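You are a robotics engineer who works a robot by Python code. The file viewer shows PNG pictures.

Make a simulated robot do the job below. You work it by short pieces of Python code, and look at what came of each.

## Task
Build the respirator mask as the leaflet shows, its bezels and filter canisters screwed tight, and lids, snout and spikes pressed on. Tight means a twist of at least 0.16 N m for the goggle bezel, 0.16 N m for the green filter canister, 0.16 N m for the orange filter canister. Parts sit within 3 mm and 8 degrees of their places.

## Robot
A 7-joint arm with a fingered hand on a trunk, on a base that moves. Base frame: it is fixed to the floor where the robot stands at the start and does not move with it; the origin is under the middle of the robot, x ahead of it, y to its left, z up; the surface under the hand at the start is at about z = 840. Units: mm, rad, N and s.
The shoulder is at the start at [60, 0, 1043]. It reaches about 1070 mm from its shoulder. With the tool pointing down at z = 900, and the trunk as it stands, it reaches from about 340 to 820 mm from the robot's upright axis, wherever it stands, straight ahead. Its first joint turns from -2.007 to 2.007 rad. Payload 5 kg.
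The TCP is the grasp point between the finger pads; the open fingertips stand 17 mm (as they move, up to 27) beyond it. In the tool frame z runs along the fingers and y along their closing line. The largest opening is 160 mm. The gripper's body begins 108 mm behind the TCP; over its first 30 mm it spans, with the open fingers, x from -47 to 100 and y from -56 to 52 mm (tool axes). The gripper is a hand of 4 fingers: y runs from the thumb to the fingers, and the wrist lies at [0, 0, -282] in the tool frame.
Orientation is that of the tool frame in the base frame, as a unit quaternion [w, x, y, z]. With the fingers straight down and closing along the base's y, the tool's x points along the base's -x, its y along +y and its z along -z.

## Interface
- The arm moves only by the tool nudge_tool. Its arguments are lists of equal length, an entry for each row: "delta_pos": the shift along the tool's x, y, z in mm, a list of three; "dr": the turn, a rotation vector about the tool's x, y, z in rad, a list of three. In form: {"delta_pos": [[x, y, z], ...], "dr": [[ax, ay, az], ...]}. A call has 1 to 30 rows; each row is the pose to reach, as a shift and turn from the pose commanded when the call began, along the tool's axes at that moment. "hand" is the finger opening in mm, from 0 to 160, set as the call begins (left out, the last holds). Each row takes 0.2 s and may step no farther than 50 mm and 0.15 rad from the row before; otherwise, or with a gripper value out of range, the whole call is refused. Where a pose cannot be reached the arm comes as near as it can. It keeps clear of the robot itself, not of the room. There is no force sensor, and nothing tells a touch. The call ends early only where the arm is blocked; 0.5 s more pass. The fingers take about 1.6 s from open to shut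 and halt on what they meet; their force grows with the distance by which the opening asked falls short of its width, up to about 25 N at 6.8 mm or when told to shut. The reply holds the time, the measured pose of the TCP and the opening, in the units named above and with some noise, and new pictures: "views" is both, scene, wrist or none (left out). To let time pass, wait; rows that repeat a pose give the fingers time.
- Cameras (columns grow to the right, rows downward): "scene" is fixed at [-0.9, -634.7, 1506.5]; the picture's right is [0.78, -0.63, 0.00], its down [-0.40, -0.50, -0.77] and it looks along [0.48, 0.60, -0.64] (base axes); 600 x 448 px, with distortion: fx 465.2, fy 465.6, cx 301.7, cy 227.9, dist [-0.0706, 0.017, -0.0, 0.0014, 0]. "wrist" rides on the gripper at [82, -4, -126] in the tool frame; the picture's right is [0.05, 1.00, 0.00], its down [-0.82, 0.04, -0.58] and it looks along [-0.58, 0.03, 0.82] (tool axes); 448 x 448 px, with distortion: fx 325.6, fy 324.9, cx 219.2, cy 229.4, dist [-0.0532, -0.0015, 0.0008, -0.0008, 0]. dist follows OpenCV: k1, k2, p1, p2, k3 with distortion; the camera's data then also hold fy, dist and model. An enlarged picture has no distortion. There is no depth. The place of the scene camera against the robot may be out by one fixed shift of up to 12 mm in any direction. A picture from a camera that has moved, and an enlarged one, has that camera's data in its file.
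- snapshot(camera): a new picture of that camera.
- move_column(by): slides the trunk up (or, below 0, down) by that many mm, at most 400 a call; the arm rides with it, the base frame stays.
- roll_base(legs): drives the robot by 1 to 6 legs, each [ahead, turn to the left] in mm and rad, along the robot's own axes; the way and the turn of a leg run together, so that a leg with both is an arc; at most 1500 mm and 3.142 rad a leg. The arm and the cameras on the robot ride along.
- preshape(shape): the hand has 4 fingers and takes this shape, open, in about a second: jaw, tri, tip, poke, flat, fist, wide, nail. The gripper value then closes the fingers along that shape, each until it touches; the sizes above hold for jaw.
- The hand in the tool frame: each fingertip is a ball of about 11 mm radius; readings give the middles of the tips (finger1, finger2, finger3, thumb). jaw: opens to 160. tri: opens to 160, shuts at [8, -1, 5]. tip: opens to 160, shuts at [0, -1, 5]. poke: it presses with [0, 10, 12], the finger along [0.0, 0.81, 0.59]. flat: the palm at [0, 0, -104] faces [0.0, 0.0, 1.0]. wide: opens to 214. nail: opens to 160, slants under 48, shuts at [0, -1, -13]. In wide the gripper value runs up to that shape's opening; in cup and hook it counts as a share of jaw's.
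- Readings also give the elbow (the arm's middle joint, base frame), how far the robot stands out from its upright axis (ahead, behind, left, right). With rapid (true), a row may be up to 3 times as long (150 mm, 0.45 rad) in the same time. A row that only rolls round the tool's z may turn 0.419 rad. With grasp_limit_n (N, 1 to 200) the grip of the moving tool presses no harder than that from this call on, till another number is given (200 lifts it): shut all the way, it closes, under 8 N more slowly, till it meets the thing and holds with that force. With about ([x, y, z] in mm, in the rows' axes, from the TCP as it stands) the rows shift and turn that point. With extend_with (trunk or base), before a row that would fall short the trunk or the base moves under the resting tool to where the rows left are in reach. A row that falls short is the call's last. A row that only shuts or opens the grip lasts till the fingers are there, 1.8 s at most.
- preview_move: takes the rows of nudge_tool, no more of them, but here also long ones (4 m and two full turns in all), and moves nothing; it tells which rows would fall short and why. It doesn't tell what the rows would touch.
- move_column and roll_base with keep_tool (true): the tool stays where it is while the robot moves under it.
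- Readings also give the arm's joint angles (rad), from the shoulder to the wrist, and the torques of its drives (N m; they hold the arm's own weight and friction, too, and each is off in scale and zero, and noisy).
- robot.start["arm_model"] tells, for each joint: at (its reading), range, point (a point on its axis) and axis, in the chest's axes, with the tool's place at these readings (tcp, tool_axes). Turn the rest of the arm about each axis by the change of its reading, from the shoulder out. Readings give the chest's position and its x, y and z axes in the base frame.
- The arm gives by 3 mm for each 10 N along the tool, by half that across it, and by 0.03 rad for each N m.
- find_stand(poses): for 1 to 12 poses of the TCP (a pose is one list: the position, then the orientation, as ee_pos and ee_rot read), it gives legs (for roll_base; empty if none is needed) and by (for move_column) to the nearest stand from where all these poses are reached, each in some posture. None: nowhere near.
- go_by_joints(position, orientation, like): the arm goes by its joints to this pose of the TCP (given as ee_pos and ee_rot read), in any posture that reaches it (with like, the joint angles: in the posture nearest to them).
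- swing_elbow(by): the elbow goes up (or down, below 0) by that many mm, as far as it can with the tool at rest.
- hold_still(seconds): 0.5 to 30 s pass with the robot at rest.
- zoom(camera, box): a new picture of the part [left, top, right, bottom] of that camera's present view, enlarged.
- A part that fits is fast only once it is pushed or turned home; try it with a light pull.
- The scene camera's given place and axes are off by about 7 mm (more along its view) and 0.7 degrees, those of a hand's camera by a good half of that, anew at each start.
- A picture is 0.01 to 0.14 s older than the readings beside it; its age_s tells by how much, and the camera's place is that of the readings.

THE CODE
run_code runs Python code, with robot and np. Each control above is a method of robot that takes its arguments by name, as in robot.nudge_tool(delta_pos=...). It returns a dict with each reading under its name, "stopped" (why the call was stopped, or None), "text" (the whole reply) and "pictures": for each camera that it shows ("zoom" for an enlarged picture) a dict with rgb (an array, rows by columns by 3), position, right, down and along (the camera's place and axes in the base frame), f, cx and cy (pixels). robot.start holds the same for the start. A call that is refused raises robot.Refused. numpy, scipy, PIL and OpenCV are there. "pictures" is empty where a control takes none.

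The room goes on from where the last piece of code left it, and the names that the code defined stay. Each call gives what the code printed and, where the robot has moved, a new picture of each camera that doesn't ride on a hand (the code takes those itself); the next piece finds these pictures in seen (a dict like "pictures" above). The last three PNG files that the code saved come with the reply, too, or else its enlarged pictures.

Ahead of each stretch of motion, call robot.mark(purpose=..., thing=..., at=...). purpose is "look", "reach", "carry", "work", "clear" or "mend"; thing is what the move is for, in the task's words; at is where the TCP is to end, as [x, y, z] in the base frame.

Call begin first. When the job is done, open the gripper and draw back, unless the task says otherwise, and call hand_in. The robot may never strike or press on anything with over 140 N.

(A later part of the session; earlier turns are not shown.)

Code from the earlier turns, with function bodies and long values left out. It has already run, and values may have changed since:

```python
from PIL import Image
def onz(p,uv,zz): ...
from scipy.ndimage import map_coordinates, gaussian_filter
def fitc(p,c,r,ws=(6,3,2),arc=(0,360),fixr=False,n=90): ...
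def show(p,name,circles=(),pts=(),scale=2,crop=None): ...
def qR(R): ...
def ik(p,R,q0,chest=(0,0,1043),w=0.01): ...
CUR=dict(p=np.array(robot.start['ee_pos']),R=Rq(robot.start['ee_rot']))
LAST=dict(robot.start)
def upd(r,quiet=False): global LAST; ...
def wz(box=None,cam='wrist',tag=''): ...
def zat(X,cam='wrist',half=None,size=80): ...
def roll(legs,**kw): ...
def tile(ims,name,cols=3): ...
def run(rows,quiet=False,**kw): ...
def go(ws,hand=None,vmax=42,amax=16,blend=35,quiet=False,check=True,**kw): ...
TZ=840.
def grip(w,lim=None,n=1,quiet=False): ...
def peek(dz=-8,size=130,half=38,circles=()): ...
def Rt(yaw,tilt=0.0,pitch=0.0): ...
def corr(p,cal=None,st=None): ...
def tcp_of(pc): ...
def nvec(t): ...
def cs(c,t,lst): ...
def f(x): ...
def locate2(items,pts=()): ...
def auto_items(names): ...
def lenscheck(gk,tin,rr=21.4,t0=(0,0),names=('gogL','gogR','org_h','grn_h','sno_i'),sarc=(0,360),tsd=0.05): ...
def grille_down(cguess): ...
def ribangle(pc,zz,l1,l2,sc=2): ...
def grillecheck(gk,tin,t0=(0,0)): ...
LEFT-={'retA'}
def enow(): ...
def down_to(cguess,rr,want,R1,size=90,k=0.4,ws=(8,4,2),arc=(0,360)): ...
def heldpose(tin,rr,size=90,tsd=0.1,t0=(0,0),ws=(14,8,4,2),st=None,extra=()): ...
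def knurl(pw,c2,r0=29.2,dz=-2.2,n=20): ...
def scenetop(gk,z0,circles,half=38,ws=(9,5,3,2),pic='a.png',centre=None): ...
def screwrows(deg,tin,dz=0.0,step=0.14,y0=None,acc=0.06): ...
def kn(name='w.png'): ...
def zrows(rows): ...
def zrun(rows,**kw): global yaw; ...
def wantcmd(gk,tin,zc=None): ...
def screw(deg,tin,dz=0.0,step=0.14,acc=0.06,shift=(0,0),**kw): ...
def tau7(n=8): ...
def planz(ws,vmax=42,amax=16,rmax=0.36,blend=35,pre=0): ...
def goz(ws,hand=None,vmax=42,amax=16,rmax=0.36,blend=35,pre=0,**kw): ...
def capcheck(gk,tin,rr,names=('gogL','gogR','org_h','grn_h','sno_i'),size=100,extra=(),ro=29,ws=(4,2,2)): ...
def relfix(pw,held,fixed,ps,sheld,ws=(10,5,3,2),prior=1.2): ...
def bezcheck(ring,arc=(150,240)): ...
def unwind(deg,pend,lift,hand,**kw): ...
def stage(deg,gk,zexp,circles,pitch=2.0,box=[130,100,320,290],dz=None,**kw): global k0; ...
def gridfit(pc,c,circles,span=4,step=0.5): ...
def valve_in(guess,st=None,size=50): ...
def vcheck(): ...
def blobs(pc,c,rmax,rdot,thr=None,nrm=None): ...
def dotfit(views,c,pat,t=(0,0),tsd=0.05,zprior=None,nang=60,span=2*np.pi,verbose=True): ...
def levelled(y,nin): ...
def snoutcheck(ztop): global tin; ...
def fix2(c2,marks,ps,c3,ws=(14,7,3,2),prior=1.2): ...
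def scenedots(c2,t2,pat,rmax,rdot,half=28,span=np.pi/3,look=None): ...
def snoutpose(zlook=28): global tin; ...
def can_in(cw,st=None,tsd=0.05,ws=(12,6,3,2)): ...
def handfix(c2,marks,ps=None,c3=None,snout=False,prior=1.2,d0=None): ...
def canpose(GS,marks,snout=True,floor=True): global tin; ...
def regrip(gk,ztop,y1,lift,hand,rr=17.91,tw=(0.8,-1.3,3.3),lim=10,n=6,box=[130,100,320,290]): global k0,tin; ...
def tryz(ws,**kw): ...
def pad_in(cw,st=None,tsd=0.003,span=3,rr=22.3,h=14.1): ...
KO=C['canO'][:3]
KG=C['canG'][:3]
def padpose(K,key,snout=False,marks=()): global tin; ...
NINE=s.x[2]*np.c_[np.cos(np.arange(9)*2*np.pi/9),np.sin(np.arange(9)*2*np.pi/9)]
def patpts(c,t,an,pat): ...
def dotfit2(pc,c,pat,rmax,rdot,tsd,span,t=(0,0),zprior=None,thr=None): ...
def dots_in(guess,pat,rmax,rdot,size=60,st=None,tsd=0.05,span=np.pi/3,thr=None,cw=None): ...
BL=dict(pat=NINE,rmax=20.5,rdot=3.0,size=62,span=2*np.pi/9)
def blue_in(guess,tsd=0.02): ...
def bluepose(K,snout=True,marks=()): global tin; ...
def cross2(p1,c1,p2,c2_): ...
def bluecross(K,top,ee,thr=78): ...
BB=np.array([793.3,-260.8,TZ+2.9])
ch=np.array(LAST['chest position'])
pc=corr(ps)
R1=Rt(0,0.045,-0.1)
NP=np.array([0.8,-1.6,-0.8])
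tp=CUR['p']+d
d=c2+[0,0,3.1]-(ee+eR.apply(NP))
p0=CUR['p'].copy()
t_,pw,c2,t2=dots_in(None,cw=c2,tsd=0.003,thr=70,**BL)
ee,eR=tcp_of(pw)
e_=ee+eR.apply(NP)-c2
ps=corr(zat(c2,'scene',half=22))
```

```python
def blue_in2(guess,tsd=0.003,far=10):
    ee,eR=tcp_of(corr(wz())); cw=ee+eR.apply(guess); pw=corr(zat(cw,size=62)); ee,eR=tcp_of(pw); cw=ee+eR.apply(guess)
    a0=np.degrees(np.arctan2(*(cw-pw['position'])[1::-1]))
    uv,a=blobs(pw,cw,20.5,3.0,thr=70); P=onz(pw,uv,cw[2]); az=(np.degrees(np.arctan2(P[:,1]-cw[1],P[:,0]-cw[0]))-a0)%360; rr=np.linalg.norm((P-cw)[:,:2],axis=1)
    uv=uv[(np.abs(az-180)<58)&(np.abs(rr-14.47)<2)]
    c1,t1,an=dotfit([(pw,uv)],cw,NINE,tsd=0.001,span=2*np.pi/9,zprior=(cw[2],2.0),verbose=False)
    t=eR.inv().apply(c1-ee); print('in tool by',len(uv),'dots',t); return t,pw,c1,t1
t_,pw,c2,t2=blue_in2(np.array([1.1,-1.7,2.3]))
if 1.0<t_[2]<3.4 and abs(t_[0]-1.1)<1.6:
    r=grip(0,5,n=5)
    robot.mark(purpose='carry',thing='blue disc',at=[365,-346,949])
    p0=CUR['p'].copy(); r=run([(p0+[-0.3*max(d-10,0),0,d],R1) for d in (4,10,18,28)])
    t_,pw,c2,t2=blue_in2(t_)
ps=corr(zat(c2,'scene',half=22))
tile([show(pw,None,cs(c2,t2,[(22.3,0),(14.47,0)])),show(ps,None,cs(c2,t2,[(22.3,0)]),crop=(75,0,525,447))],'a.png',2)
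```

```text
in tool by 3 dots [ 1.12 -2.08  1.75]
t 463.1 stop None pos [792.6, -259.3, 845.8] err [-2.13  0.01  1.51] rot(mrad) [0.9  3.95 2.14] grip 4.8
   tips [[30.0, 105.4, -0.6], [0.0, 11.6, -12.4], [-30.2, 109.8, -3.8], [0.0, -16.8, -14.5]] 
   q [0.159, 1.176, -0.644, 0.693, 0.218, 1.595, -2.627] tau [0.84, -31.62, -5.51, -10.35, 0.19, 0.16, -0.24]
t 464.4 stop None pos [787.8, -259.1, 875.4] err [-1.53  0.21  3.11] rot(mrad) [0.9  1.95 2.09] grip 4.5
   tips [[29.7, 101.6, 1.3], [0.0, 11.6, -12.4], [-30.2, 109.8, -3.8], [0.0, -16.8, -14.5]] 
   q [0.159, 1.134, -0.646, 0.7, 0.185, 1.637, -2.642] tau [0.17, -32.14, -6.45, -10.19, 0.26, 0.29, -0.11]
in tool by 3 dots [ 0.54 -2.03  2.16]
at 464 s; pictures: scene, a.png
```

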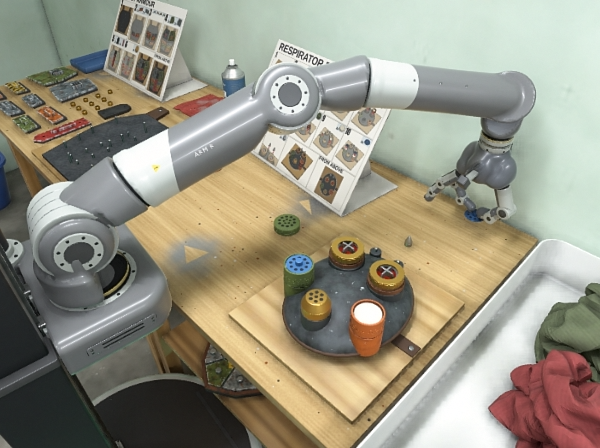

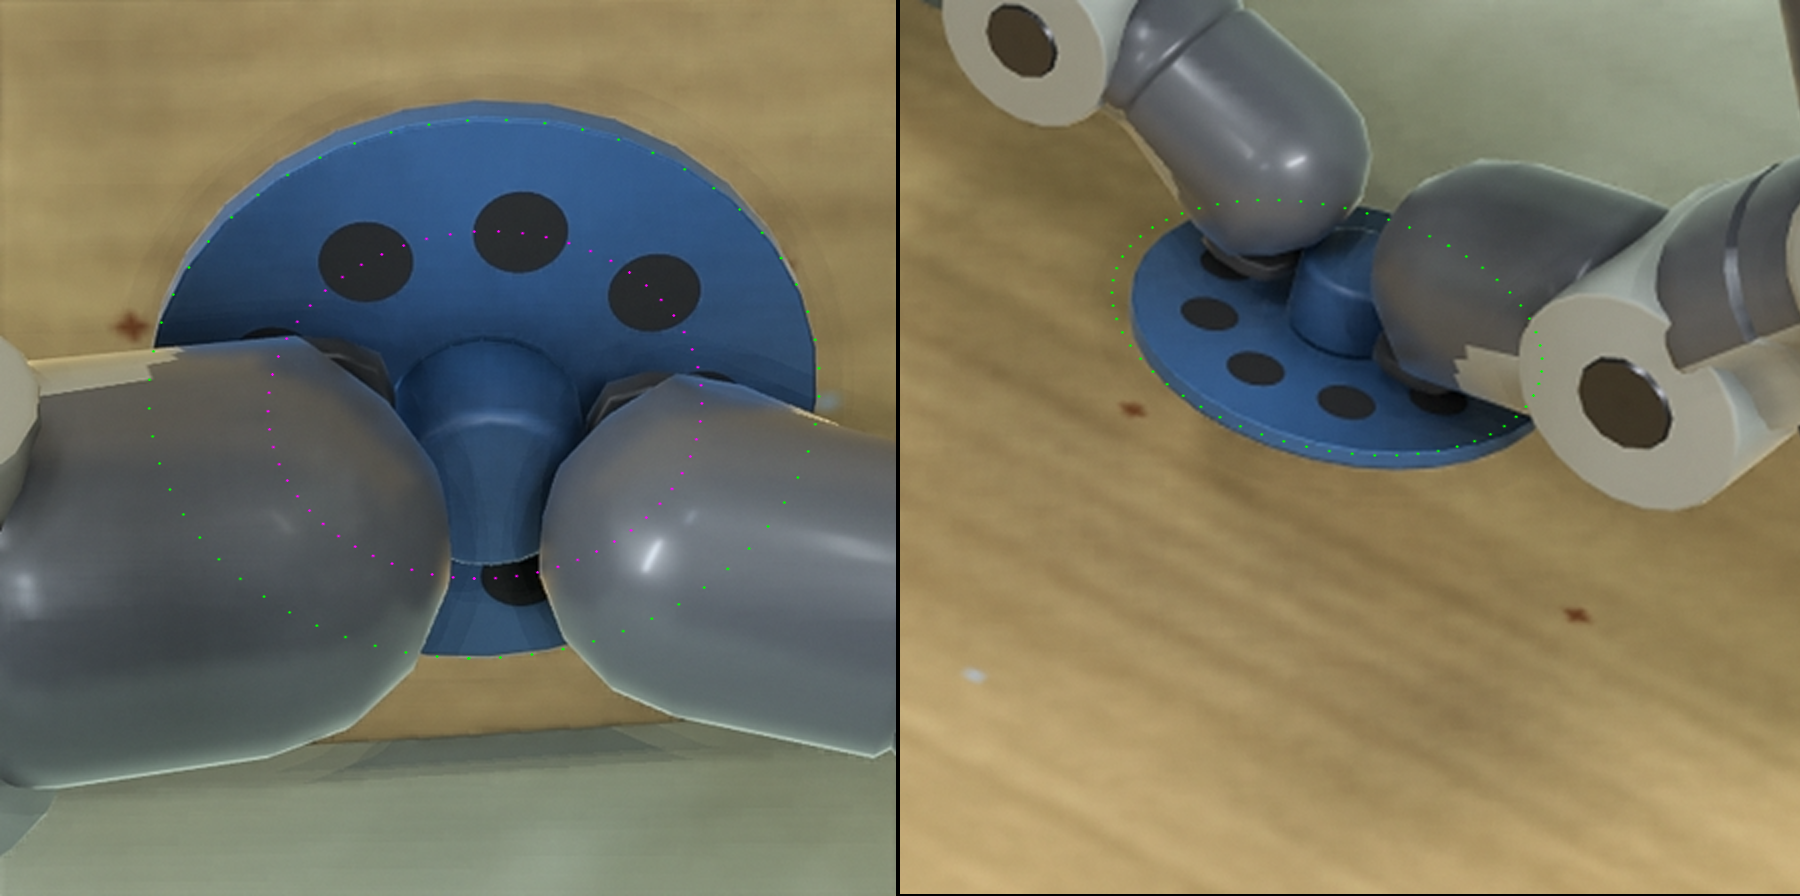

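```python
LEFT.discard('blueB'); tin=t_.copy(); R0_=R1; R1=Rt(-120,0.045,-0.1); EM=np.array([0.0,0.3,0.8]); hov=KO+[0,0,7.5]-R1.apply(tin)-EM
r=go([(np.array([690,-270,950.]),Rt(-10,0.045,-0.1)),(np.array([560,-300,990.]),Rt(-65,0.045,-0.1)),(hov+[30,6,30],R1),(hov+[0,0,13],R1),(hov,R1)],vmax=36,amax=9,blend=45); yaw=-120
pw=wz(); Image.fromarray(pw['rgb']).resize((896,896),Image.LANCZOS).save('w.png')
def bluepose(K,snout=True,marks=(),cross=True):
    global tin
    t_,pw,c2,t2=blue_in2(tin); ee,eR=tcp_of(pw)
    ps=corr(zat(K+[0,0,3],'scene',half=28))
    d=handfix(c2,list(marks),None,None,snout); top=c2+d; print('top',top-K,'tcp-cmd',ee+d-CUR['p'])
    if cross: top=bluecross(K,top,ee+d)
    pz=corr(zat(c2-[0,0,3],size=80))
    tile([show(pz,None,cs(top-d,t2,[(22.3,0),(22.3,-2.9)])+[(K-d,23.27)]),show(ps,None,cs(top,t2,[(22.3,0),(22.3,-2.9)])+[(K,23.27)],crop=(75,0,525,447))],'a.png',2)
    return top,t2,ee+d
top,t2,ee=bluepose(KO)
```

```text
t 469.5 stop None pos [364.4, -349.6, 957.0] err [-1.86 -1.92  1.71] rot(mrad) [0.57 5.37 8.94] grip 4.4
   tips [[29.7, 101.6, 1.3], [0.0, 11.6, -12.4], [-30.2, 109.8, -3.8], [0.0, -16.8, -14.5]] 
   q [-0.387, 0.716, -1.574, 2.014, 0.361, 1.342, -1.34] tau [-0.84, -12.44, -10.92, -8.79, 0.13, -0.11, -0.12]
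Traceback (most recent call last):
  File "code214", line 6, in bluepose
    t_,pw,c2,t2=blue_in2(tin); ee,eR=tcp_of(pw)
                ~~~~~~~~^^^^^
  File "code213", line 4, in blue_in2
    uv,a=blobs(pw,cw,20.5,3.0,thr=70); P=onz(pw,uv,cw[2]); az=(np.degrees(np.arctan2(P[:,1]-cw[1],P[:,0]-cw[0]))-a0)%360; rr=np.linalg.norm((P-cw)[:,:2],axis=1)
                                         ~~~^^^^^^^^^^^^^
  File "code5", line 16, in onz
    d=ray(p,uv); o=np.array(p['position'])
  File "code5", line 12, in ray
    n=(uv-[p['cx'],p['cy']])/p['f']
       ~~^~~~~~~~~~~~~~~~~~
ValueError: operands could not be broadcast together with shapes (1,0) (2,)
at 470 s; pictures: scene, w.png
```

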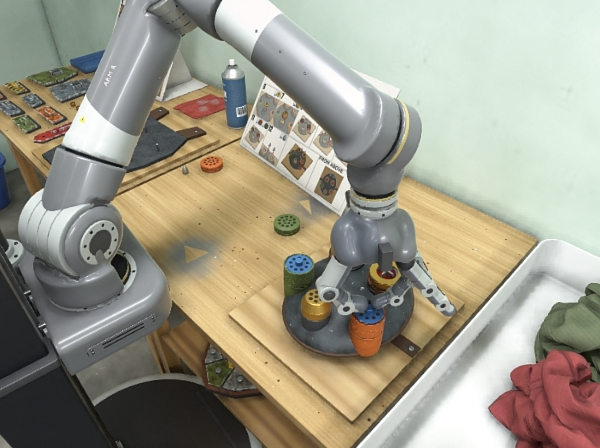

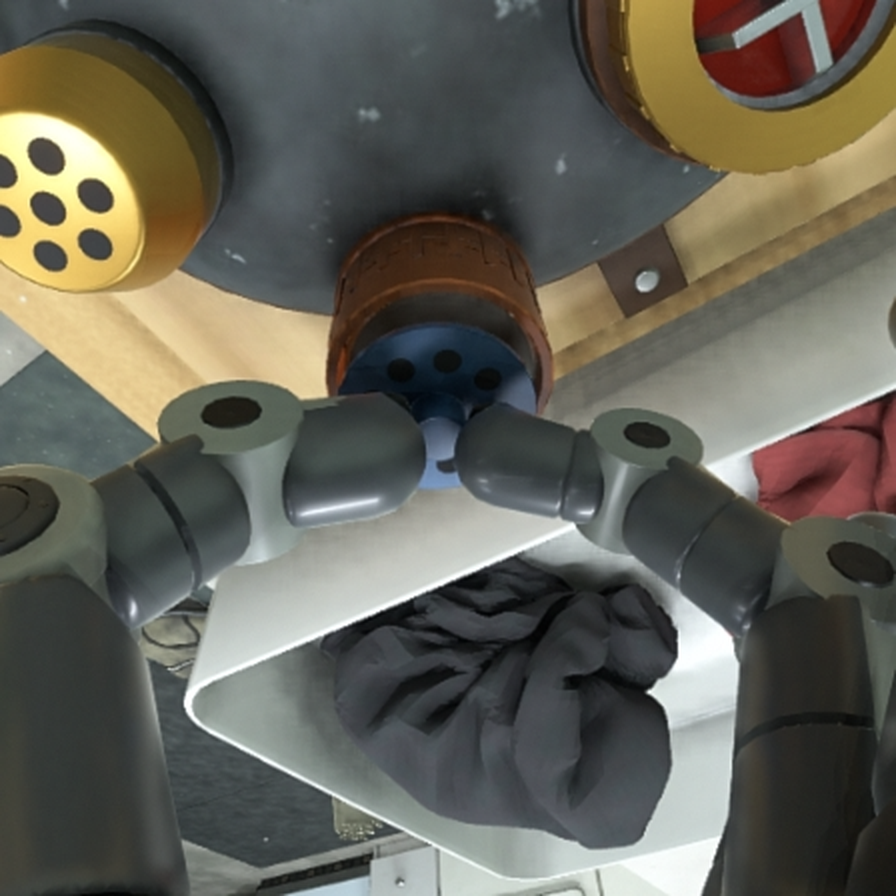

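```python
_blobs=blobs
def bluish(pc):
    q=dict(pc); im=gaussian_filter(pc['rgb'].astype(float),(0.7,0.7,0)); v=np.clip((im[...,2]-im[...,0])/(im[...,2]+im[...,0]+8)*400+20,0,255); q['rgb']=np.repeat(v[...,None],3,2); return q
def blobs(pc,c,rmax,rdot,thr=None,nrm=None):
    if rmax==20.5: return _blobs(bluish(pc),c,rmax,rdot,105,nrm)
    return _blobs(pc,c,rmax,rdot,thr,nrm)
top,t2,ee=bluepose(KO,marks=[('bezR',(150,300))])
```

```text
in tool by 3 dots [ 0.52 -2.07  2.17]
snout dots 6 alone [ 1.21 -1.12  1.09]
hand shift [ 0.58 -1.3   0.38] inliers [(35, 35)] scene miss None
top [-2.21 -2.51  7.34] tcp-cmd [-2.13 -2.2   0.63]
[0.89 0.88 0.89]
dots [3] centre [ 362.21 -349.07  953.64] tilt deg [0.01 0.03] rms 0.040
crossed [-2.31 -2.74  7.  ] miss 0.00 in tool [ 0.27 -2.07  2.52]
at 470 s; pictures: a.png
```

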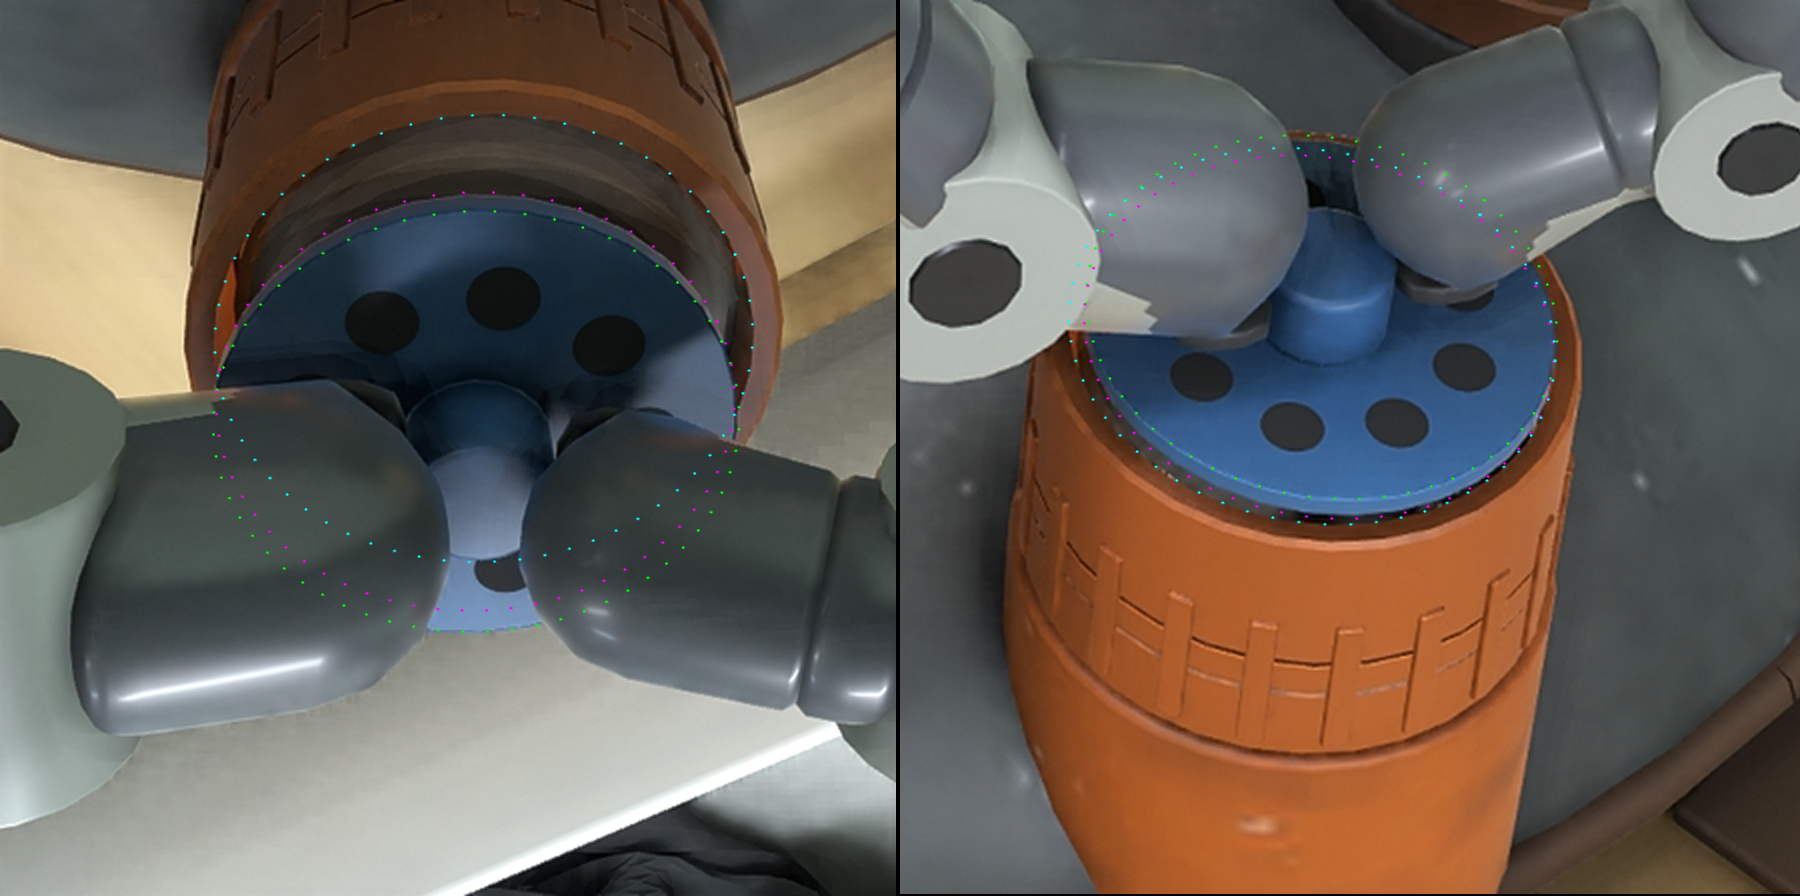

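```python
p0=CUR['p'].copy(); sh=np.array([2.1,2.4,0])
r=run([(p0+0.7*sh+[0,0,-0.8],R1),(p0+sh+[0,0,-2.4],R1)])
top,t2,ee=bluepose(KO,marks=[('bezR',(150,300))]); o=top-KO
if np.linalg.norm(o[:2])<1.3:
    p0=CUR['p'].copy(); sh=np.r_[-o[:2],0]; dz=o[2]+0.4
    r=run([(p0+sh+[0,0,-dz*u],R1) for u in (0.25,0.6,0.9,1.0)])
    top,t2,ee=bluepose(KO,marks=[('bezR',(150,300))])
```

```text
t 470.3 stop None pos [367.0, -346.1, 955.0] err [-1.36 -0.82  2.11] rot(mrad) [0.57 5.37 8.94] grip 4.4
   tips [[29.7, 101.6, 1.3], [0.0, 11.6, -12.4], [-30.2, 109.8, -3.8], [0.0, -16.8, -14.5]] 
   q [-0.396, 0.719, -1.574, 2.016, 0.365, 1.34, -1.333] tau [-0.25, -12.85, -10.97, -9.01, 0.12, 0.05, -0.16]
in tool by 3 dots [ 0.46 -2.08  2.28]
snout dots 6 alone [ 0.15 -0.87  1.35]
hand shift [-0.63 -1.12  0.44] inliers [(37, 37)] scene miss None
top [0.29 0.4  6.09] tcp-cmd [-1.7  -1.62  1.9 ]
[0.9  0.91 0.89 0.89]
dots [4] centre [ 364.84 -346.05  952.39] tilt deg [0.02 0.04] rms 0.038
crossed [0.23 0.23 5.86] miss 0.03 in tool [ 0.28 -2.07  2.53]
t 471.2 stop None pos [366.0, -346.5, 949.9] err [-2.13 -0.99  3.27] rot(mrad) [0.57 5.37 8.94] grip 4.3
   tips [[30.7, 100.3, 1.8], [0.0, 11.6, -12.4], [-30.2, 109.8, -3.8], [-0.1, -17.3, -13.2]] 
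   q [-0.393, 0.723, -1.566, 2.026, 0.379, 1.325, -1.333] tau [-0.04, -13.62, -10.51, -8.97, 0.08, -0.01, -0.18]
in tool by 3 dots [ 1.11 -2.29  1.07]
snout dots 5 alone [-0.01 -1.47 -0.09]
hand shift [ 0.12 -1.46  0.07] inliers [(37, 37)] scene miss None
top [-0.45  1.96  0.94] tcp-cmd [-2.37 -0.64  1.88]
[0.91 0.94 0.9  0.92]
dots [3] centre [ 363.08 -345.82  947.24] tilt deg [-0.02 -0.03] rms 0.048
crossed [-0.84  1.03 -0.34] miss 0.06 in tool [ 0.22 -2.24  2.44]
at 471 s; pictures: scene, a.png
```

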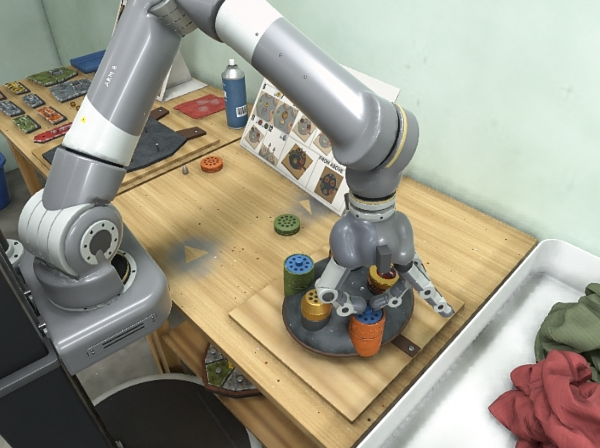

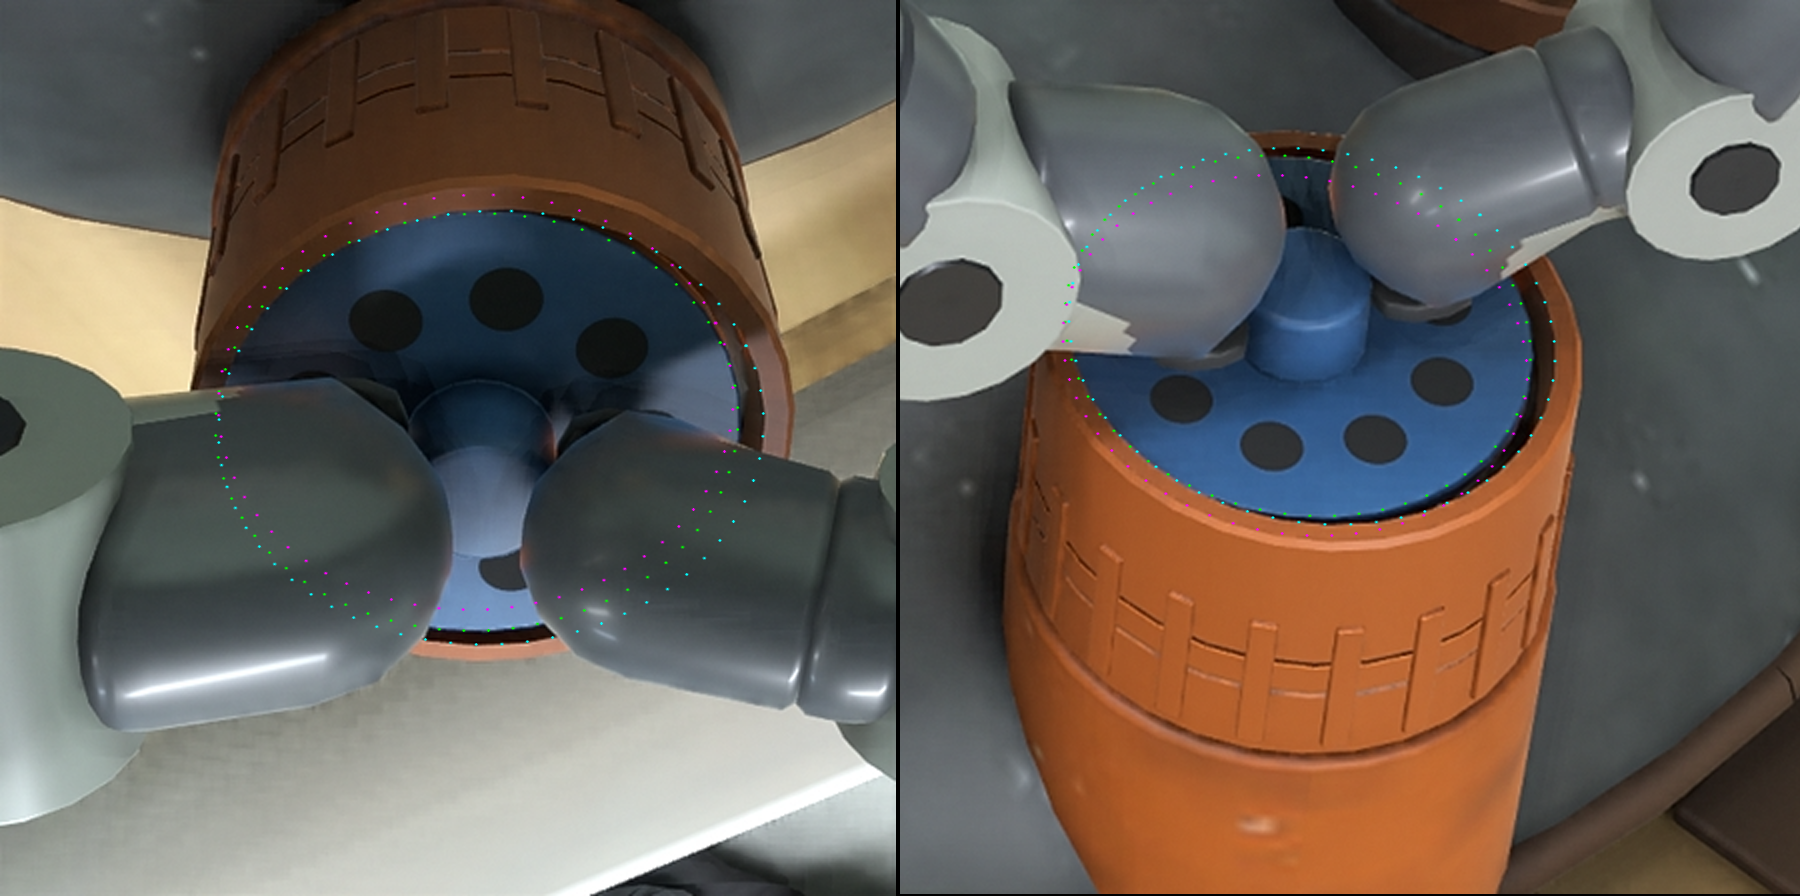

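```python
robot.mark(purpose='clear',thing='blue disc',at=[368,-340,995])
r=grip(16,n=2)
p0=CUR['p'].copy(); R1=Rt(5); LG=np.array([466.5,-7.0,TZ+15.6])
ws=[(p0+[0,0,50],CUR['R']),(np.array([430,-150,1000.]),Rt(-30)),(LG+[0,-5,125],R1)]
robot.mark(purpose='reach',thing='green lid',at=[466,-7,858])
r=go(ws,vmax=46,blend=40); yaw=5; print(r['elbow'])
r=upd(robot.preshape(shape='jaw'))
ims=[]
for K in (KG,KO):
    ps=corr(zat(K,'scene',half=24)); c3,t3,an=dotfit2(ps,K-[0,0,0.5],NINE,20.5,3.0,0.05,2*np.pi/9,zprior=(K[2]-0.5,0.05)); print(c3-K); ims.append(show(ps,None,[(K,23.27)],crop=(75,0,525,447)))
tile(ims,'b.png',2)
pw=corr(zat(LG,size=80)); ps=corr(zat(LG-[0,0,5],'scene',half=20))
tile([show(pw,None,[(LG,28.9),(LG-[0,0,15.6],28.9)]),show(ps,None,[(LG,28.9),(LG-[0,0,15.6],28.9)],crop=(75,0,525,447))],'a.png',2)
```

```text
t 472.9 stop None pos [366.3, -346.4, 950.0] err [-1.83 -0.89  3.37] rot(mrad) [0.57 5.37 8.94] grip 15.6
   tips [[29.4, 116.3, -8.2], [0.9, 17.7, -12.6], [-30.3, 124.1, -14.5], [-0.4, -20.8, -14.3]] 
   q [-0.393, 0.723, -1.566, 2.026, 0.379, 1.325, -1.333] tau [0.26, -13.03, -10.91, -9.18, 0.16, -0.15, -0.1]
t 477.7 stop None pos [466.3, -13.4, 983.6] err [-0.2  -1.4   2.79] rot(mrad) [-0.09  2.   -3.23] grip 15.6
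   tips [[29.5, 121.8, -13.2], [0.9, 17.7, -12.6], [-30.3, 123.8, -15.6], [-0.4, -20.8, -14.3]] 
   q [-1.389, 0.243, -1.553, 2.08, -0.077, 1.265, -2.307] tau [-0.35, -4.81, -4.45, -10.55, 0.04, 0.2, -0.2]
[116.0, 83.7, 1422.2]
t 478.6 stop None pos [466.0, -13.5, 983.5] err [-0.5  -1.5   2.69] rot(mrad) [ 0.    0.   -3.23] grip 159.9
   tips [[30.3, 92.1, 5.9], [-0.1, 88.7, 7.3], [-30.4, 90.9, 6.0], [0.3, -89.7, 6.3]] 
   q [-1.391, 0.241, -1.555, 2.082, -0.077, 1.264, -2.306] tau [-0.8, -4.62, -5.0, -10.84, 0.19, 0.18, -0.19]
dots [8] centre [ 348.69 -197.46  945.9 ] tilt deg [ 0.01 -0.03] rms 0.016
[ 0.38 -0.35 -0.49]
dots [8] centre [ 363.88 -345.34  945.81] tilt deg [ 0.04 -0.36] rms 0.030
[-0.88  0.8  -0.49]
at 479 s; pictures: scene, b.png, a.png
```

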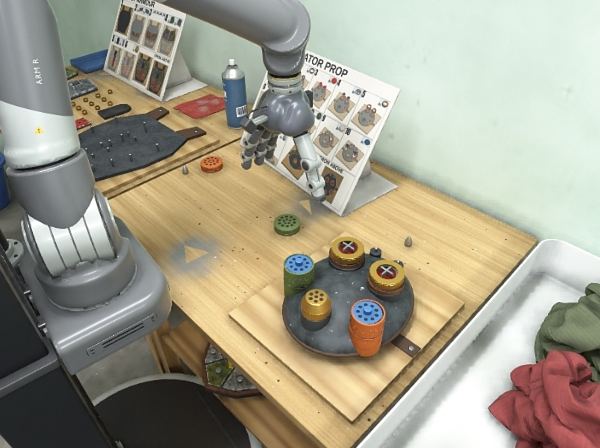

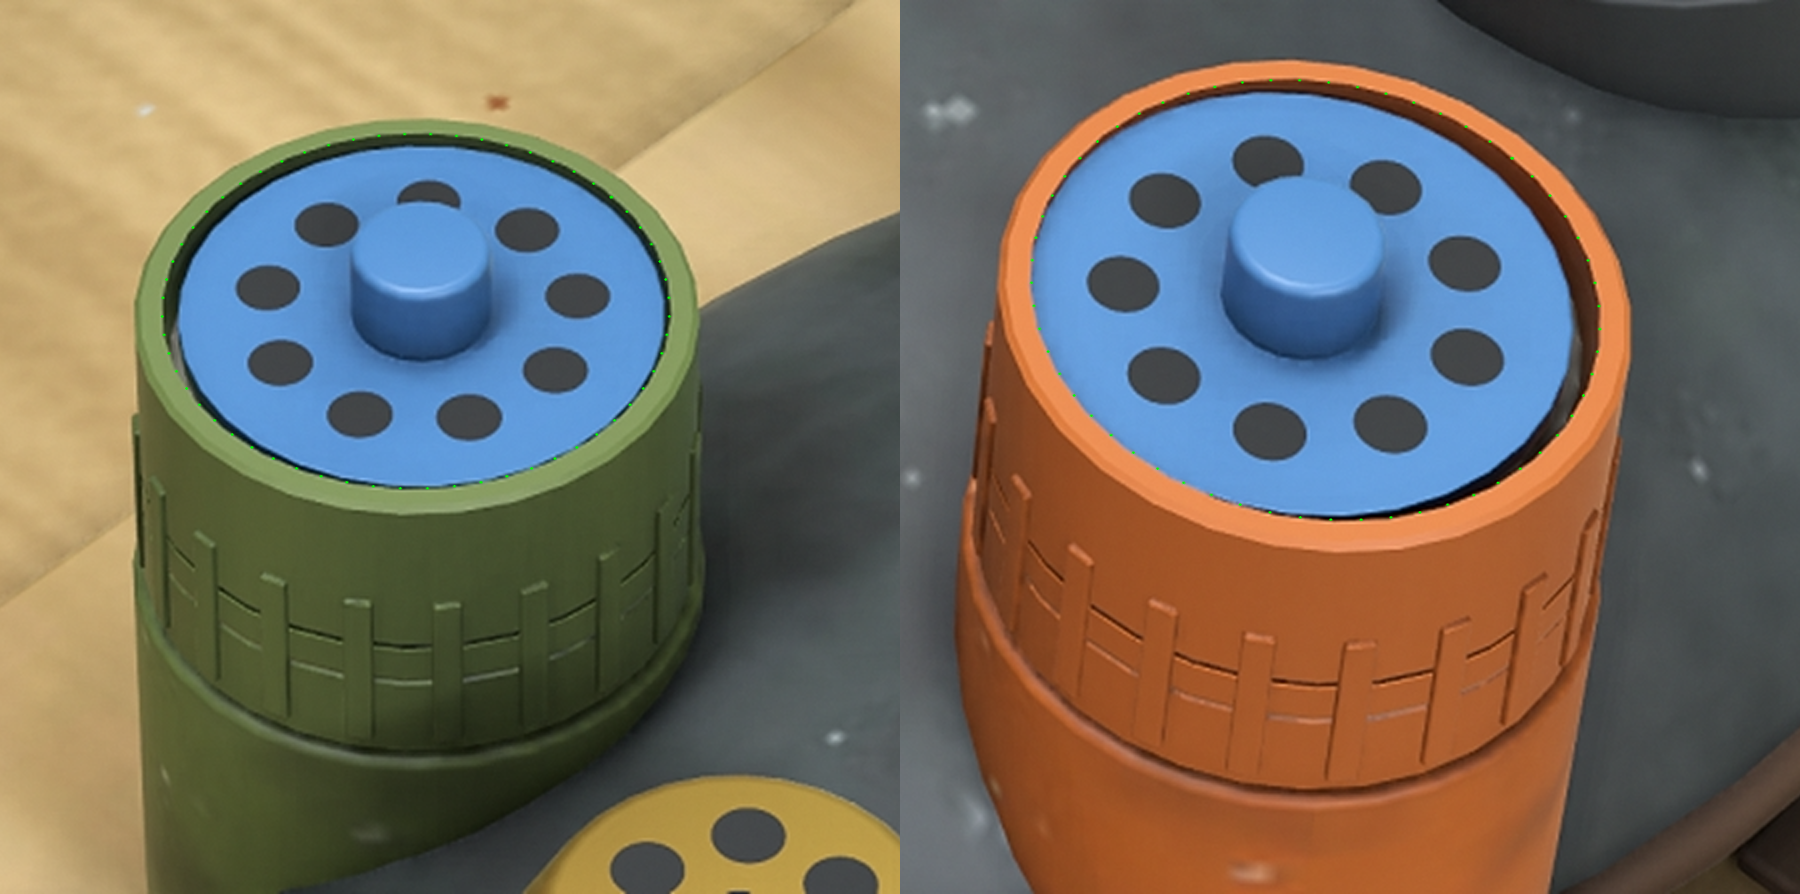

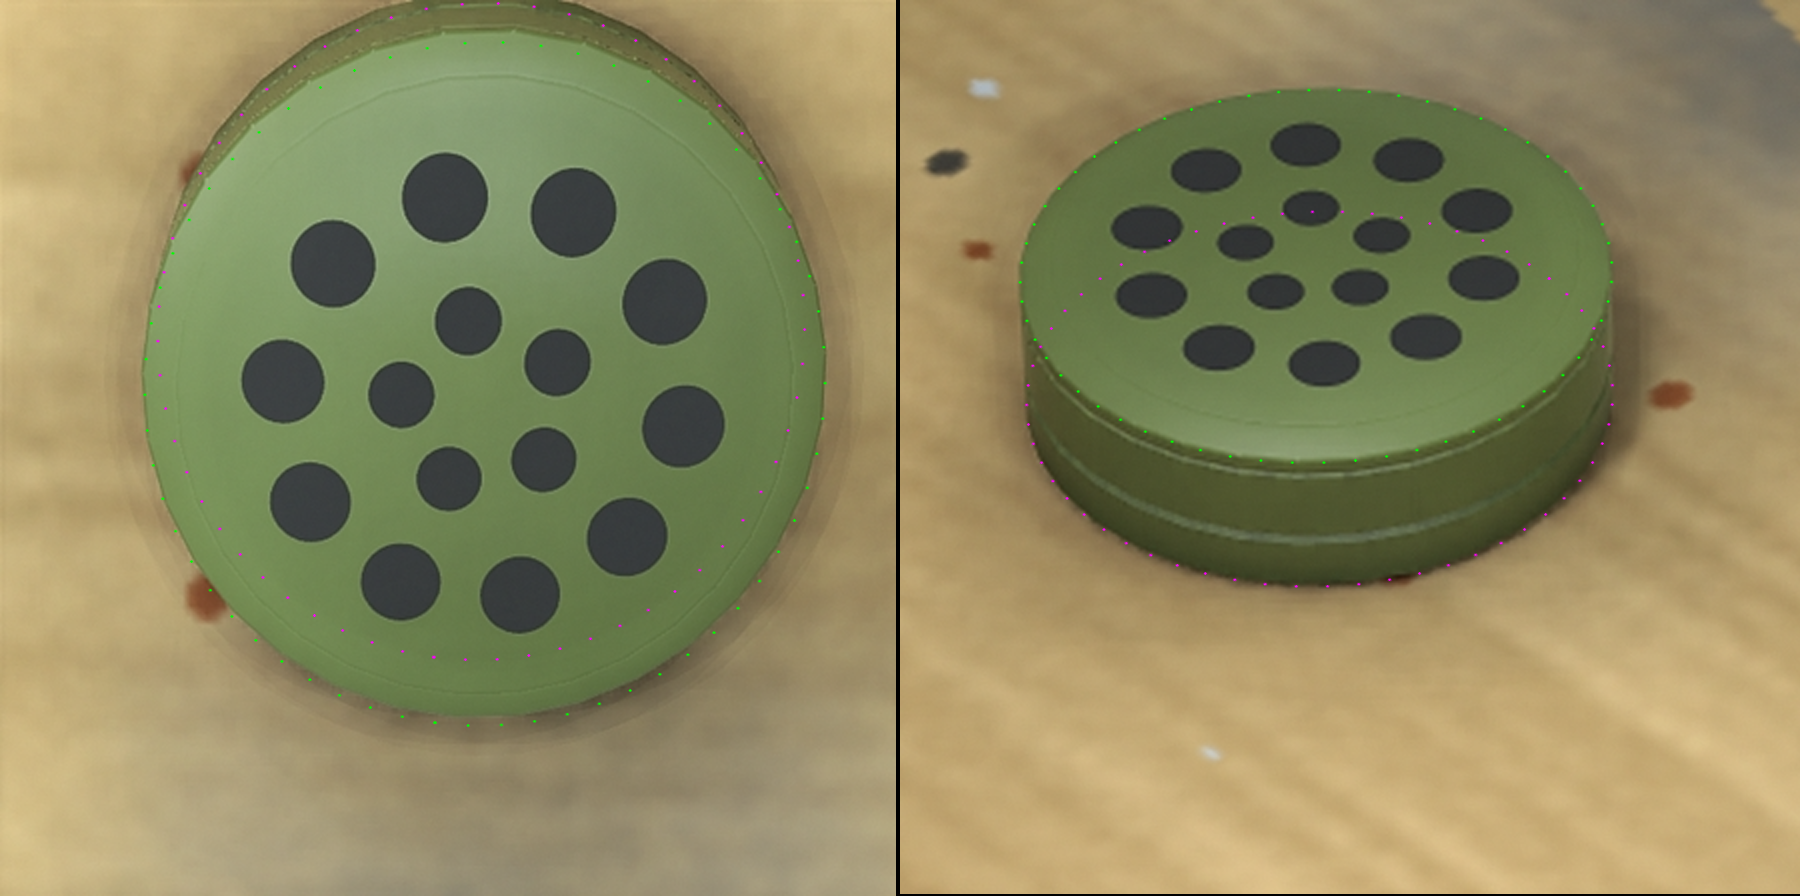

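```python
cl,rl,e,m=fitc(ps,LG,28.9,ws=(5,3,2),arc=(-40,140)); print('top edge',cl,rl)
cb,rb,e,m=fitc(ps,LG-[0,0,15.6],28.9,ws=(5,3,2),arc=(160,300),fixr=True); print('foot',cb,rb)
for h_ in (17,18,19):
    c=np.array([466.5,-7,TZ+h_]); uv,a=_blobs(ps,c,22.5,3.5); P=onz(ps,uv,c[2]); rr=np.linalg.norm(P-P.mean(0),axis=1); P=P[rr>13]
    uw,a=_blobs(pw,c,22.5,3.5); Pw=onz(pw,uw,c[2]); rw=np.linalg.norm(Pw-Pw.mean(0),axis=1); Pw=Pw[rw>13]
    print(h_,len(P),P.mean(0),np.linalg.norm(P-P.mean(0),axis=1).mean(),len(Pw),Pw.mean(0),np.linalg.norm(Pw-Pw.mean(0),axis=1).mean())
cw_,rw_,e,m=fitc(pw,LG-[0.7,0,0],28.9,ws=(8,4,2),arc=(-90,90)); print('wrist edge',cw_,rw_)
```

```text
top edge [466.63  -6.7  855.81] 28.884191239882778
foot [466.63  -7.39 840.21] 28.9
17 10 [467.2   -5.94 857.21] 17.043432524816318 10 [465.85  -7.16 857.21] 17.08303400048164
18 10 [466.46  -6.93 858.21] 17.019266944861535 10 [465.55  -7.23 858.21] 17.014713383506894
19 10 [465.73  -7.93 859.21] 16.98960538840551 10 [465.25  -7.3  859.21] 16.945190458008515
wrist edge [465.54  -7.22 855.81] 29.025479032683627
at 479 s; pictures: none, as the robot has not moved
```

```python
TEN=17.02*np.c_[np.cos(np.arange(10)*np.pi/5),np.sin(np.arange(10)*np.pi/5)]
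def blobs(pc,c,rmax,rdot,thr=None,nrm=None):
    if rmax==20.5: return _blobs(bluish(pc),c,rmax,rdot,105,nrm)
    if rmax==23.5:   # lids: dots are grey, the lid is coloured
        q=dict(pc); im=gaussian_filter(pc['rgb'].astype(float),(0.7,0.7,0)); v=np.clip((im[...,:2].max(2)-im[...,2])/(im[...,:2].max(2)+im[...,2]+8)*400+40,0,255); q['rgb']=np.repeat(v[...,None],3,2)
        uv,a=_blobs(q,c,rmax,rdot,None,nrm)
        if len(uv): ok=np.linalg.norm((onz(pc,uv,c[2])-c)[:,:2],axis=1)>12; uv,a=uv[ok],a[ok]
        return uv,a
    return _blobs(pc,c,rmax,rdot,thr,nrm)
LD=dict(pat=TEN,rmax=23.5,rdot=3.5,size=76,span=np.pi/5)
LG=np.array([466.5,-6.9,TZ+18]); want=np.array([0.7,-1.6,0.3]); EM=np.array([-0.3,-0.8,2.0]); tp=LG-R1.apply(want)-EM
r=go([(tp+[0,0,80],R1),(tp+[0,0,28],R1)],hand=80,vmax=14,amax=7,blend=20)
t_,pw,c2,t2=dots_in(None,cw=LG,tsd=0.004,**LD)
d=R1.apply(t_-want); d[:2]*=0.75; print(d); p0=CUR['p'].copy()
r=go([(p0+[d[0],d[1],0.45*d[2]],R1),(p0+d,R1)],vmax=9,amax=5,blend=4)
t_,pw,c2,t2=dots_in(None,cw=c2,tsd=0.004,**LD)
if -0.8<t_[2]<1.6 and np.linalg.norm((t_-want)[:2])<2.6:
    r=grip(0,10,n=9)
    robot.mark(purpose='carry',thing='green lid',at=[348,-197,958])
    p0=CUR['p'].copy(); r=run([(p0+[0,0,d],R1) for d in (3,9,19,30)])
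    tin,pw,c2,t2=dots_in(t_,**LD); ee,eR=tcp_of(pw); nin=eR.inv().apply(nvec(t2)); print(nin)
peek(0,140)
```

```text
t 480.9 stop None pos [463.8, -5.9, 887.0] err [-3.56 -1.45  2.49] rot(mrad) [-0.09  2.   -3.23] grip 80.2
   tips [[30.0, 49.4, 5.4], [0.4, 49.9, 5.3], [-30.0, 49.7, 5.8], [-0.2, -53.4, 3.1]] 
   q [-1.075, 0.396, -1.23, 2.197, 0.222, 1.018, -2.395] tau [-0.7, -10.88, -6.22, -8.55, 0.04, 0.21, -0.19]
dots [10] centre [465.32  -7.81 858.65] tilt deg [ 0.04 -0.04] rms 0.010
in tool [ 0.37 -2.52 28.02]
[  0.3   -0.66 -27.72]
t 482.3 stop None pos [466.4, -5.2, 858.5] err [-1.26 -0.09  1.71] rot(mrad) [-2.17  3.91 -3.23] grip 80.3
   tips [[30.0, 49.4, 5.4], [0.4, 49.9, 5.3], [-30.6, 49.7, 5.8], [0.2, -53.4, 4.3]] 
   q [-0.997, 0.449, -1.15, 2.218, 0.319, 0.956, -2.44] tau [0.46, -11.78, -5.63, -7.77, 0.09, 0.1, -0.22]
dots [9] centre [467.74  -7.12 858.51] tilt deg [ 0.11 -0.05] rms 0.009
in tool [ 1.03 -2.53 -0.33]
t 485.2 stop None pos [466.5, -5.3, 858.1] err [-1.16 -0.19  1.31] rot(mrad) [-2.26  5.91 -1.23] grip 44.3
   tips [[29.5, 21.5, 5.8], [0.7, 37.3, 6.3], [-30.2, 21.1, 6.1], [-0.5, -40.0, 4.0]] 
   q [-0.997, 0.449, -1.15, 2.22, 0.319, 0.953, -2.44] tau [-0.16, -11.12, -6.02, -8.33, 0.1, 0.24, -0.19]
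t 486.5 stop None pos [465.9, -6.7, 889.2] err [-1.76 -1.59  2.41] rot(mrad) [-2.17  3.91 -1.23] grip 43.9
   tips [[29.5, 21.5, 5.8], [0.7, 37.3, 6.3], [-30.2, 21.1, 6.1], [-0.5, -40.0, 4.0]] 
   q [-1.08, 0.393, -1.241, 2.197, 0.216, 1.023, -2.396] tau [0.47, -10.17, -5.59, -9.69, -0.03, 0.31, -0.29]
dots [10] centre [465.4   -5.38 888.89] tilt deg [-0.22  0.72] rms 0.007
in tool [ 0.79 -0.76 -0.74]
[-0.01  0.   -1.  ]
at 486 s; pictures: scene, a.png
```

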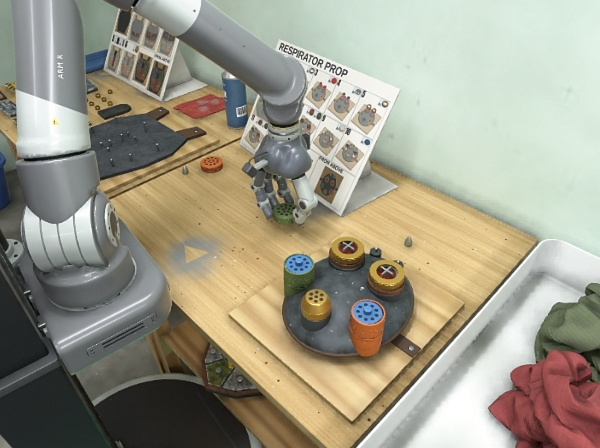

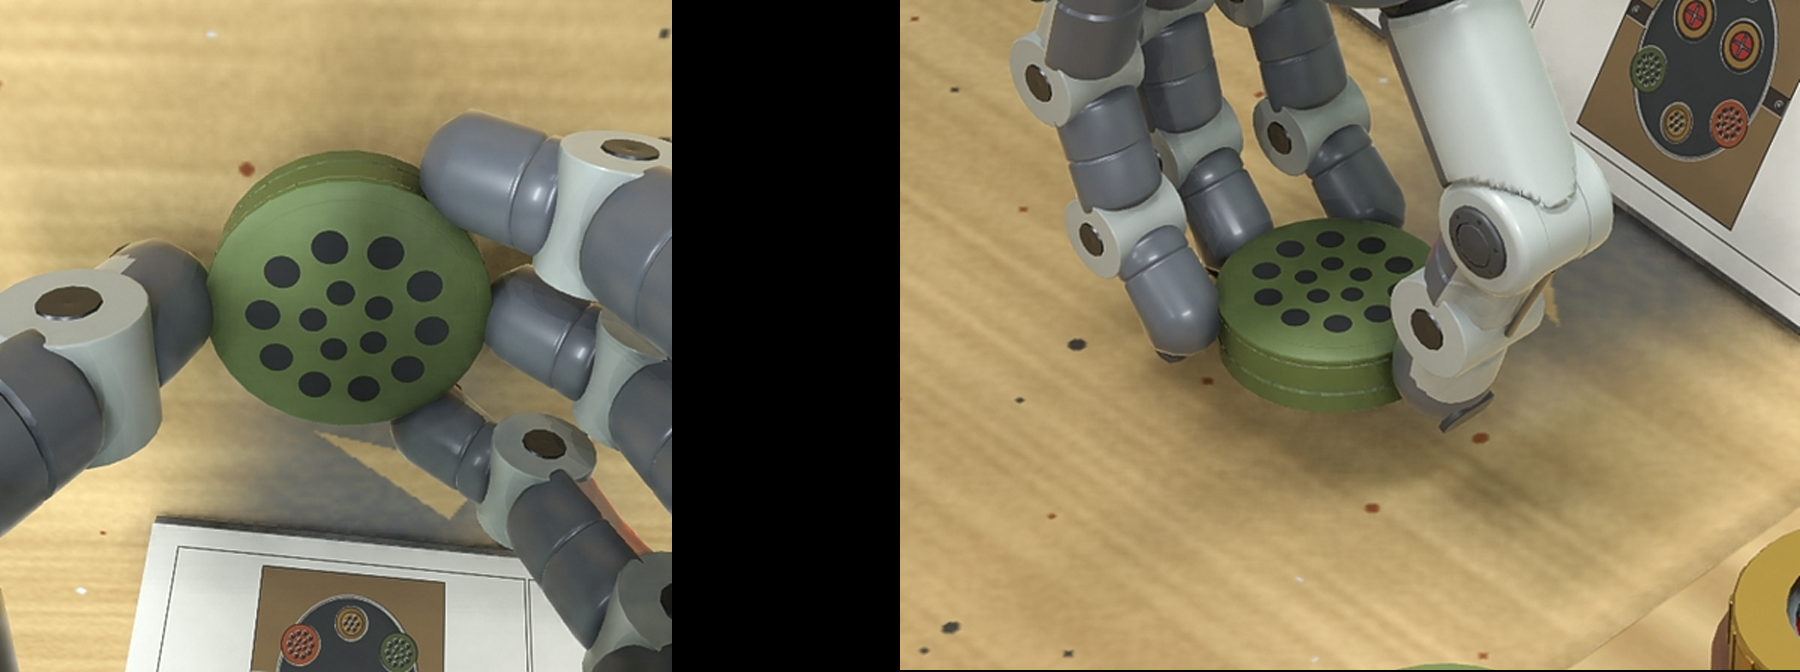

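```python
LEFT.discard('lidG'); R1=levelled(5,nin); EM=np.array([-0.5,-0.5,1.8]); hov=KG+[0,0,21.5]-R1.apply(tin)-EM
r=go([(np.array([450,-35,970.]),R1),(hov+[16,28,28],R1),(hov+[0,0,14],R1),(hov,R1)],vmax=36,amax=10,blend=45)
def lidpose(K,marks=(),snout=True):
    global tin
    tin,pw,c2,t2=dots_in(tin,**LD); ee,eR=tcp_of(pw)
    ps=corr(zat(K+[0,0,6],'scene',half=30)); c3,t3,an=dotfit2(ps,c2,TEN,23.5,3.5,0.003,np.pi/5,t=t2,zprior=(c2[2],0.05))
    d=handfix(c2,list(marks),ps,c3,snout); top=c2+d; bot=top-18*nvec(t2); print('top',top-K,'bottom',bot-K,'tcp-cmd',ee+d-CUR['p'])
    pz=corr(zat(c2-[0,0,15],size=110))
    tile([show(pz,None,cs(c2,t2,[(17.02,0),(28.9,-18)])+[(K-d-[0,0,12],26)]),show(ps,None,cs(top,t2,[(17.02,0),(28.9,-18)])+[(K,26)],crop=(75,0,525,447))],'a.png',2)
    return top,bot,t2,ee+d
top,bot,t2,ee=lidpose(KG,[('bezL',(0,360))])
```

```text
t 489.4 stop None pos [348.2, -197.2, 968.7] err [-1.34 -1.42  3.34] rot(mrad) [-1.35  3.8  -1.24] grip 43.9
   tips [[29.5, 21.5, 5.8], [0.7, 37.3, 6.3], [-30.2, 21.1, 6.1], [-0.5, -40.0, 4.0]] 
   q [-1.492, 0.202, -2.183, 2.26, -0.122, 1.18, -2.791] tau [0.08, 3.44, -3.04, -10.49, 0.15, 0.1, -0.18]
dots [10] centre [ 348.23 -197.48  968.98] tilt deg [-0.15  0.44] rms 0.015
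in tool [ 0.71 -0.74 -0.86]
dots [8] centre [ 348.01 -196.87  968.98] tilt deg [-0.12  0.41] rms 0.015
snout dots 7 alone [-0.19  0.7  -0.08]
hand shift [-0.17  0.59  0.03] inliers [(90, 90)] scene miss 0.06
top [-0.25  0.21 22.63] bottom [-0.39  0.17  4.63] tcp-cmd [-0.83 -0.32  2.8 ]
at 489 s; pictures: scene, a.png
```

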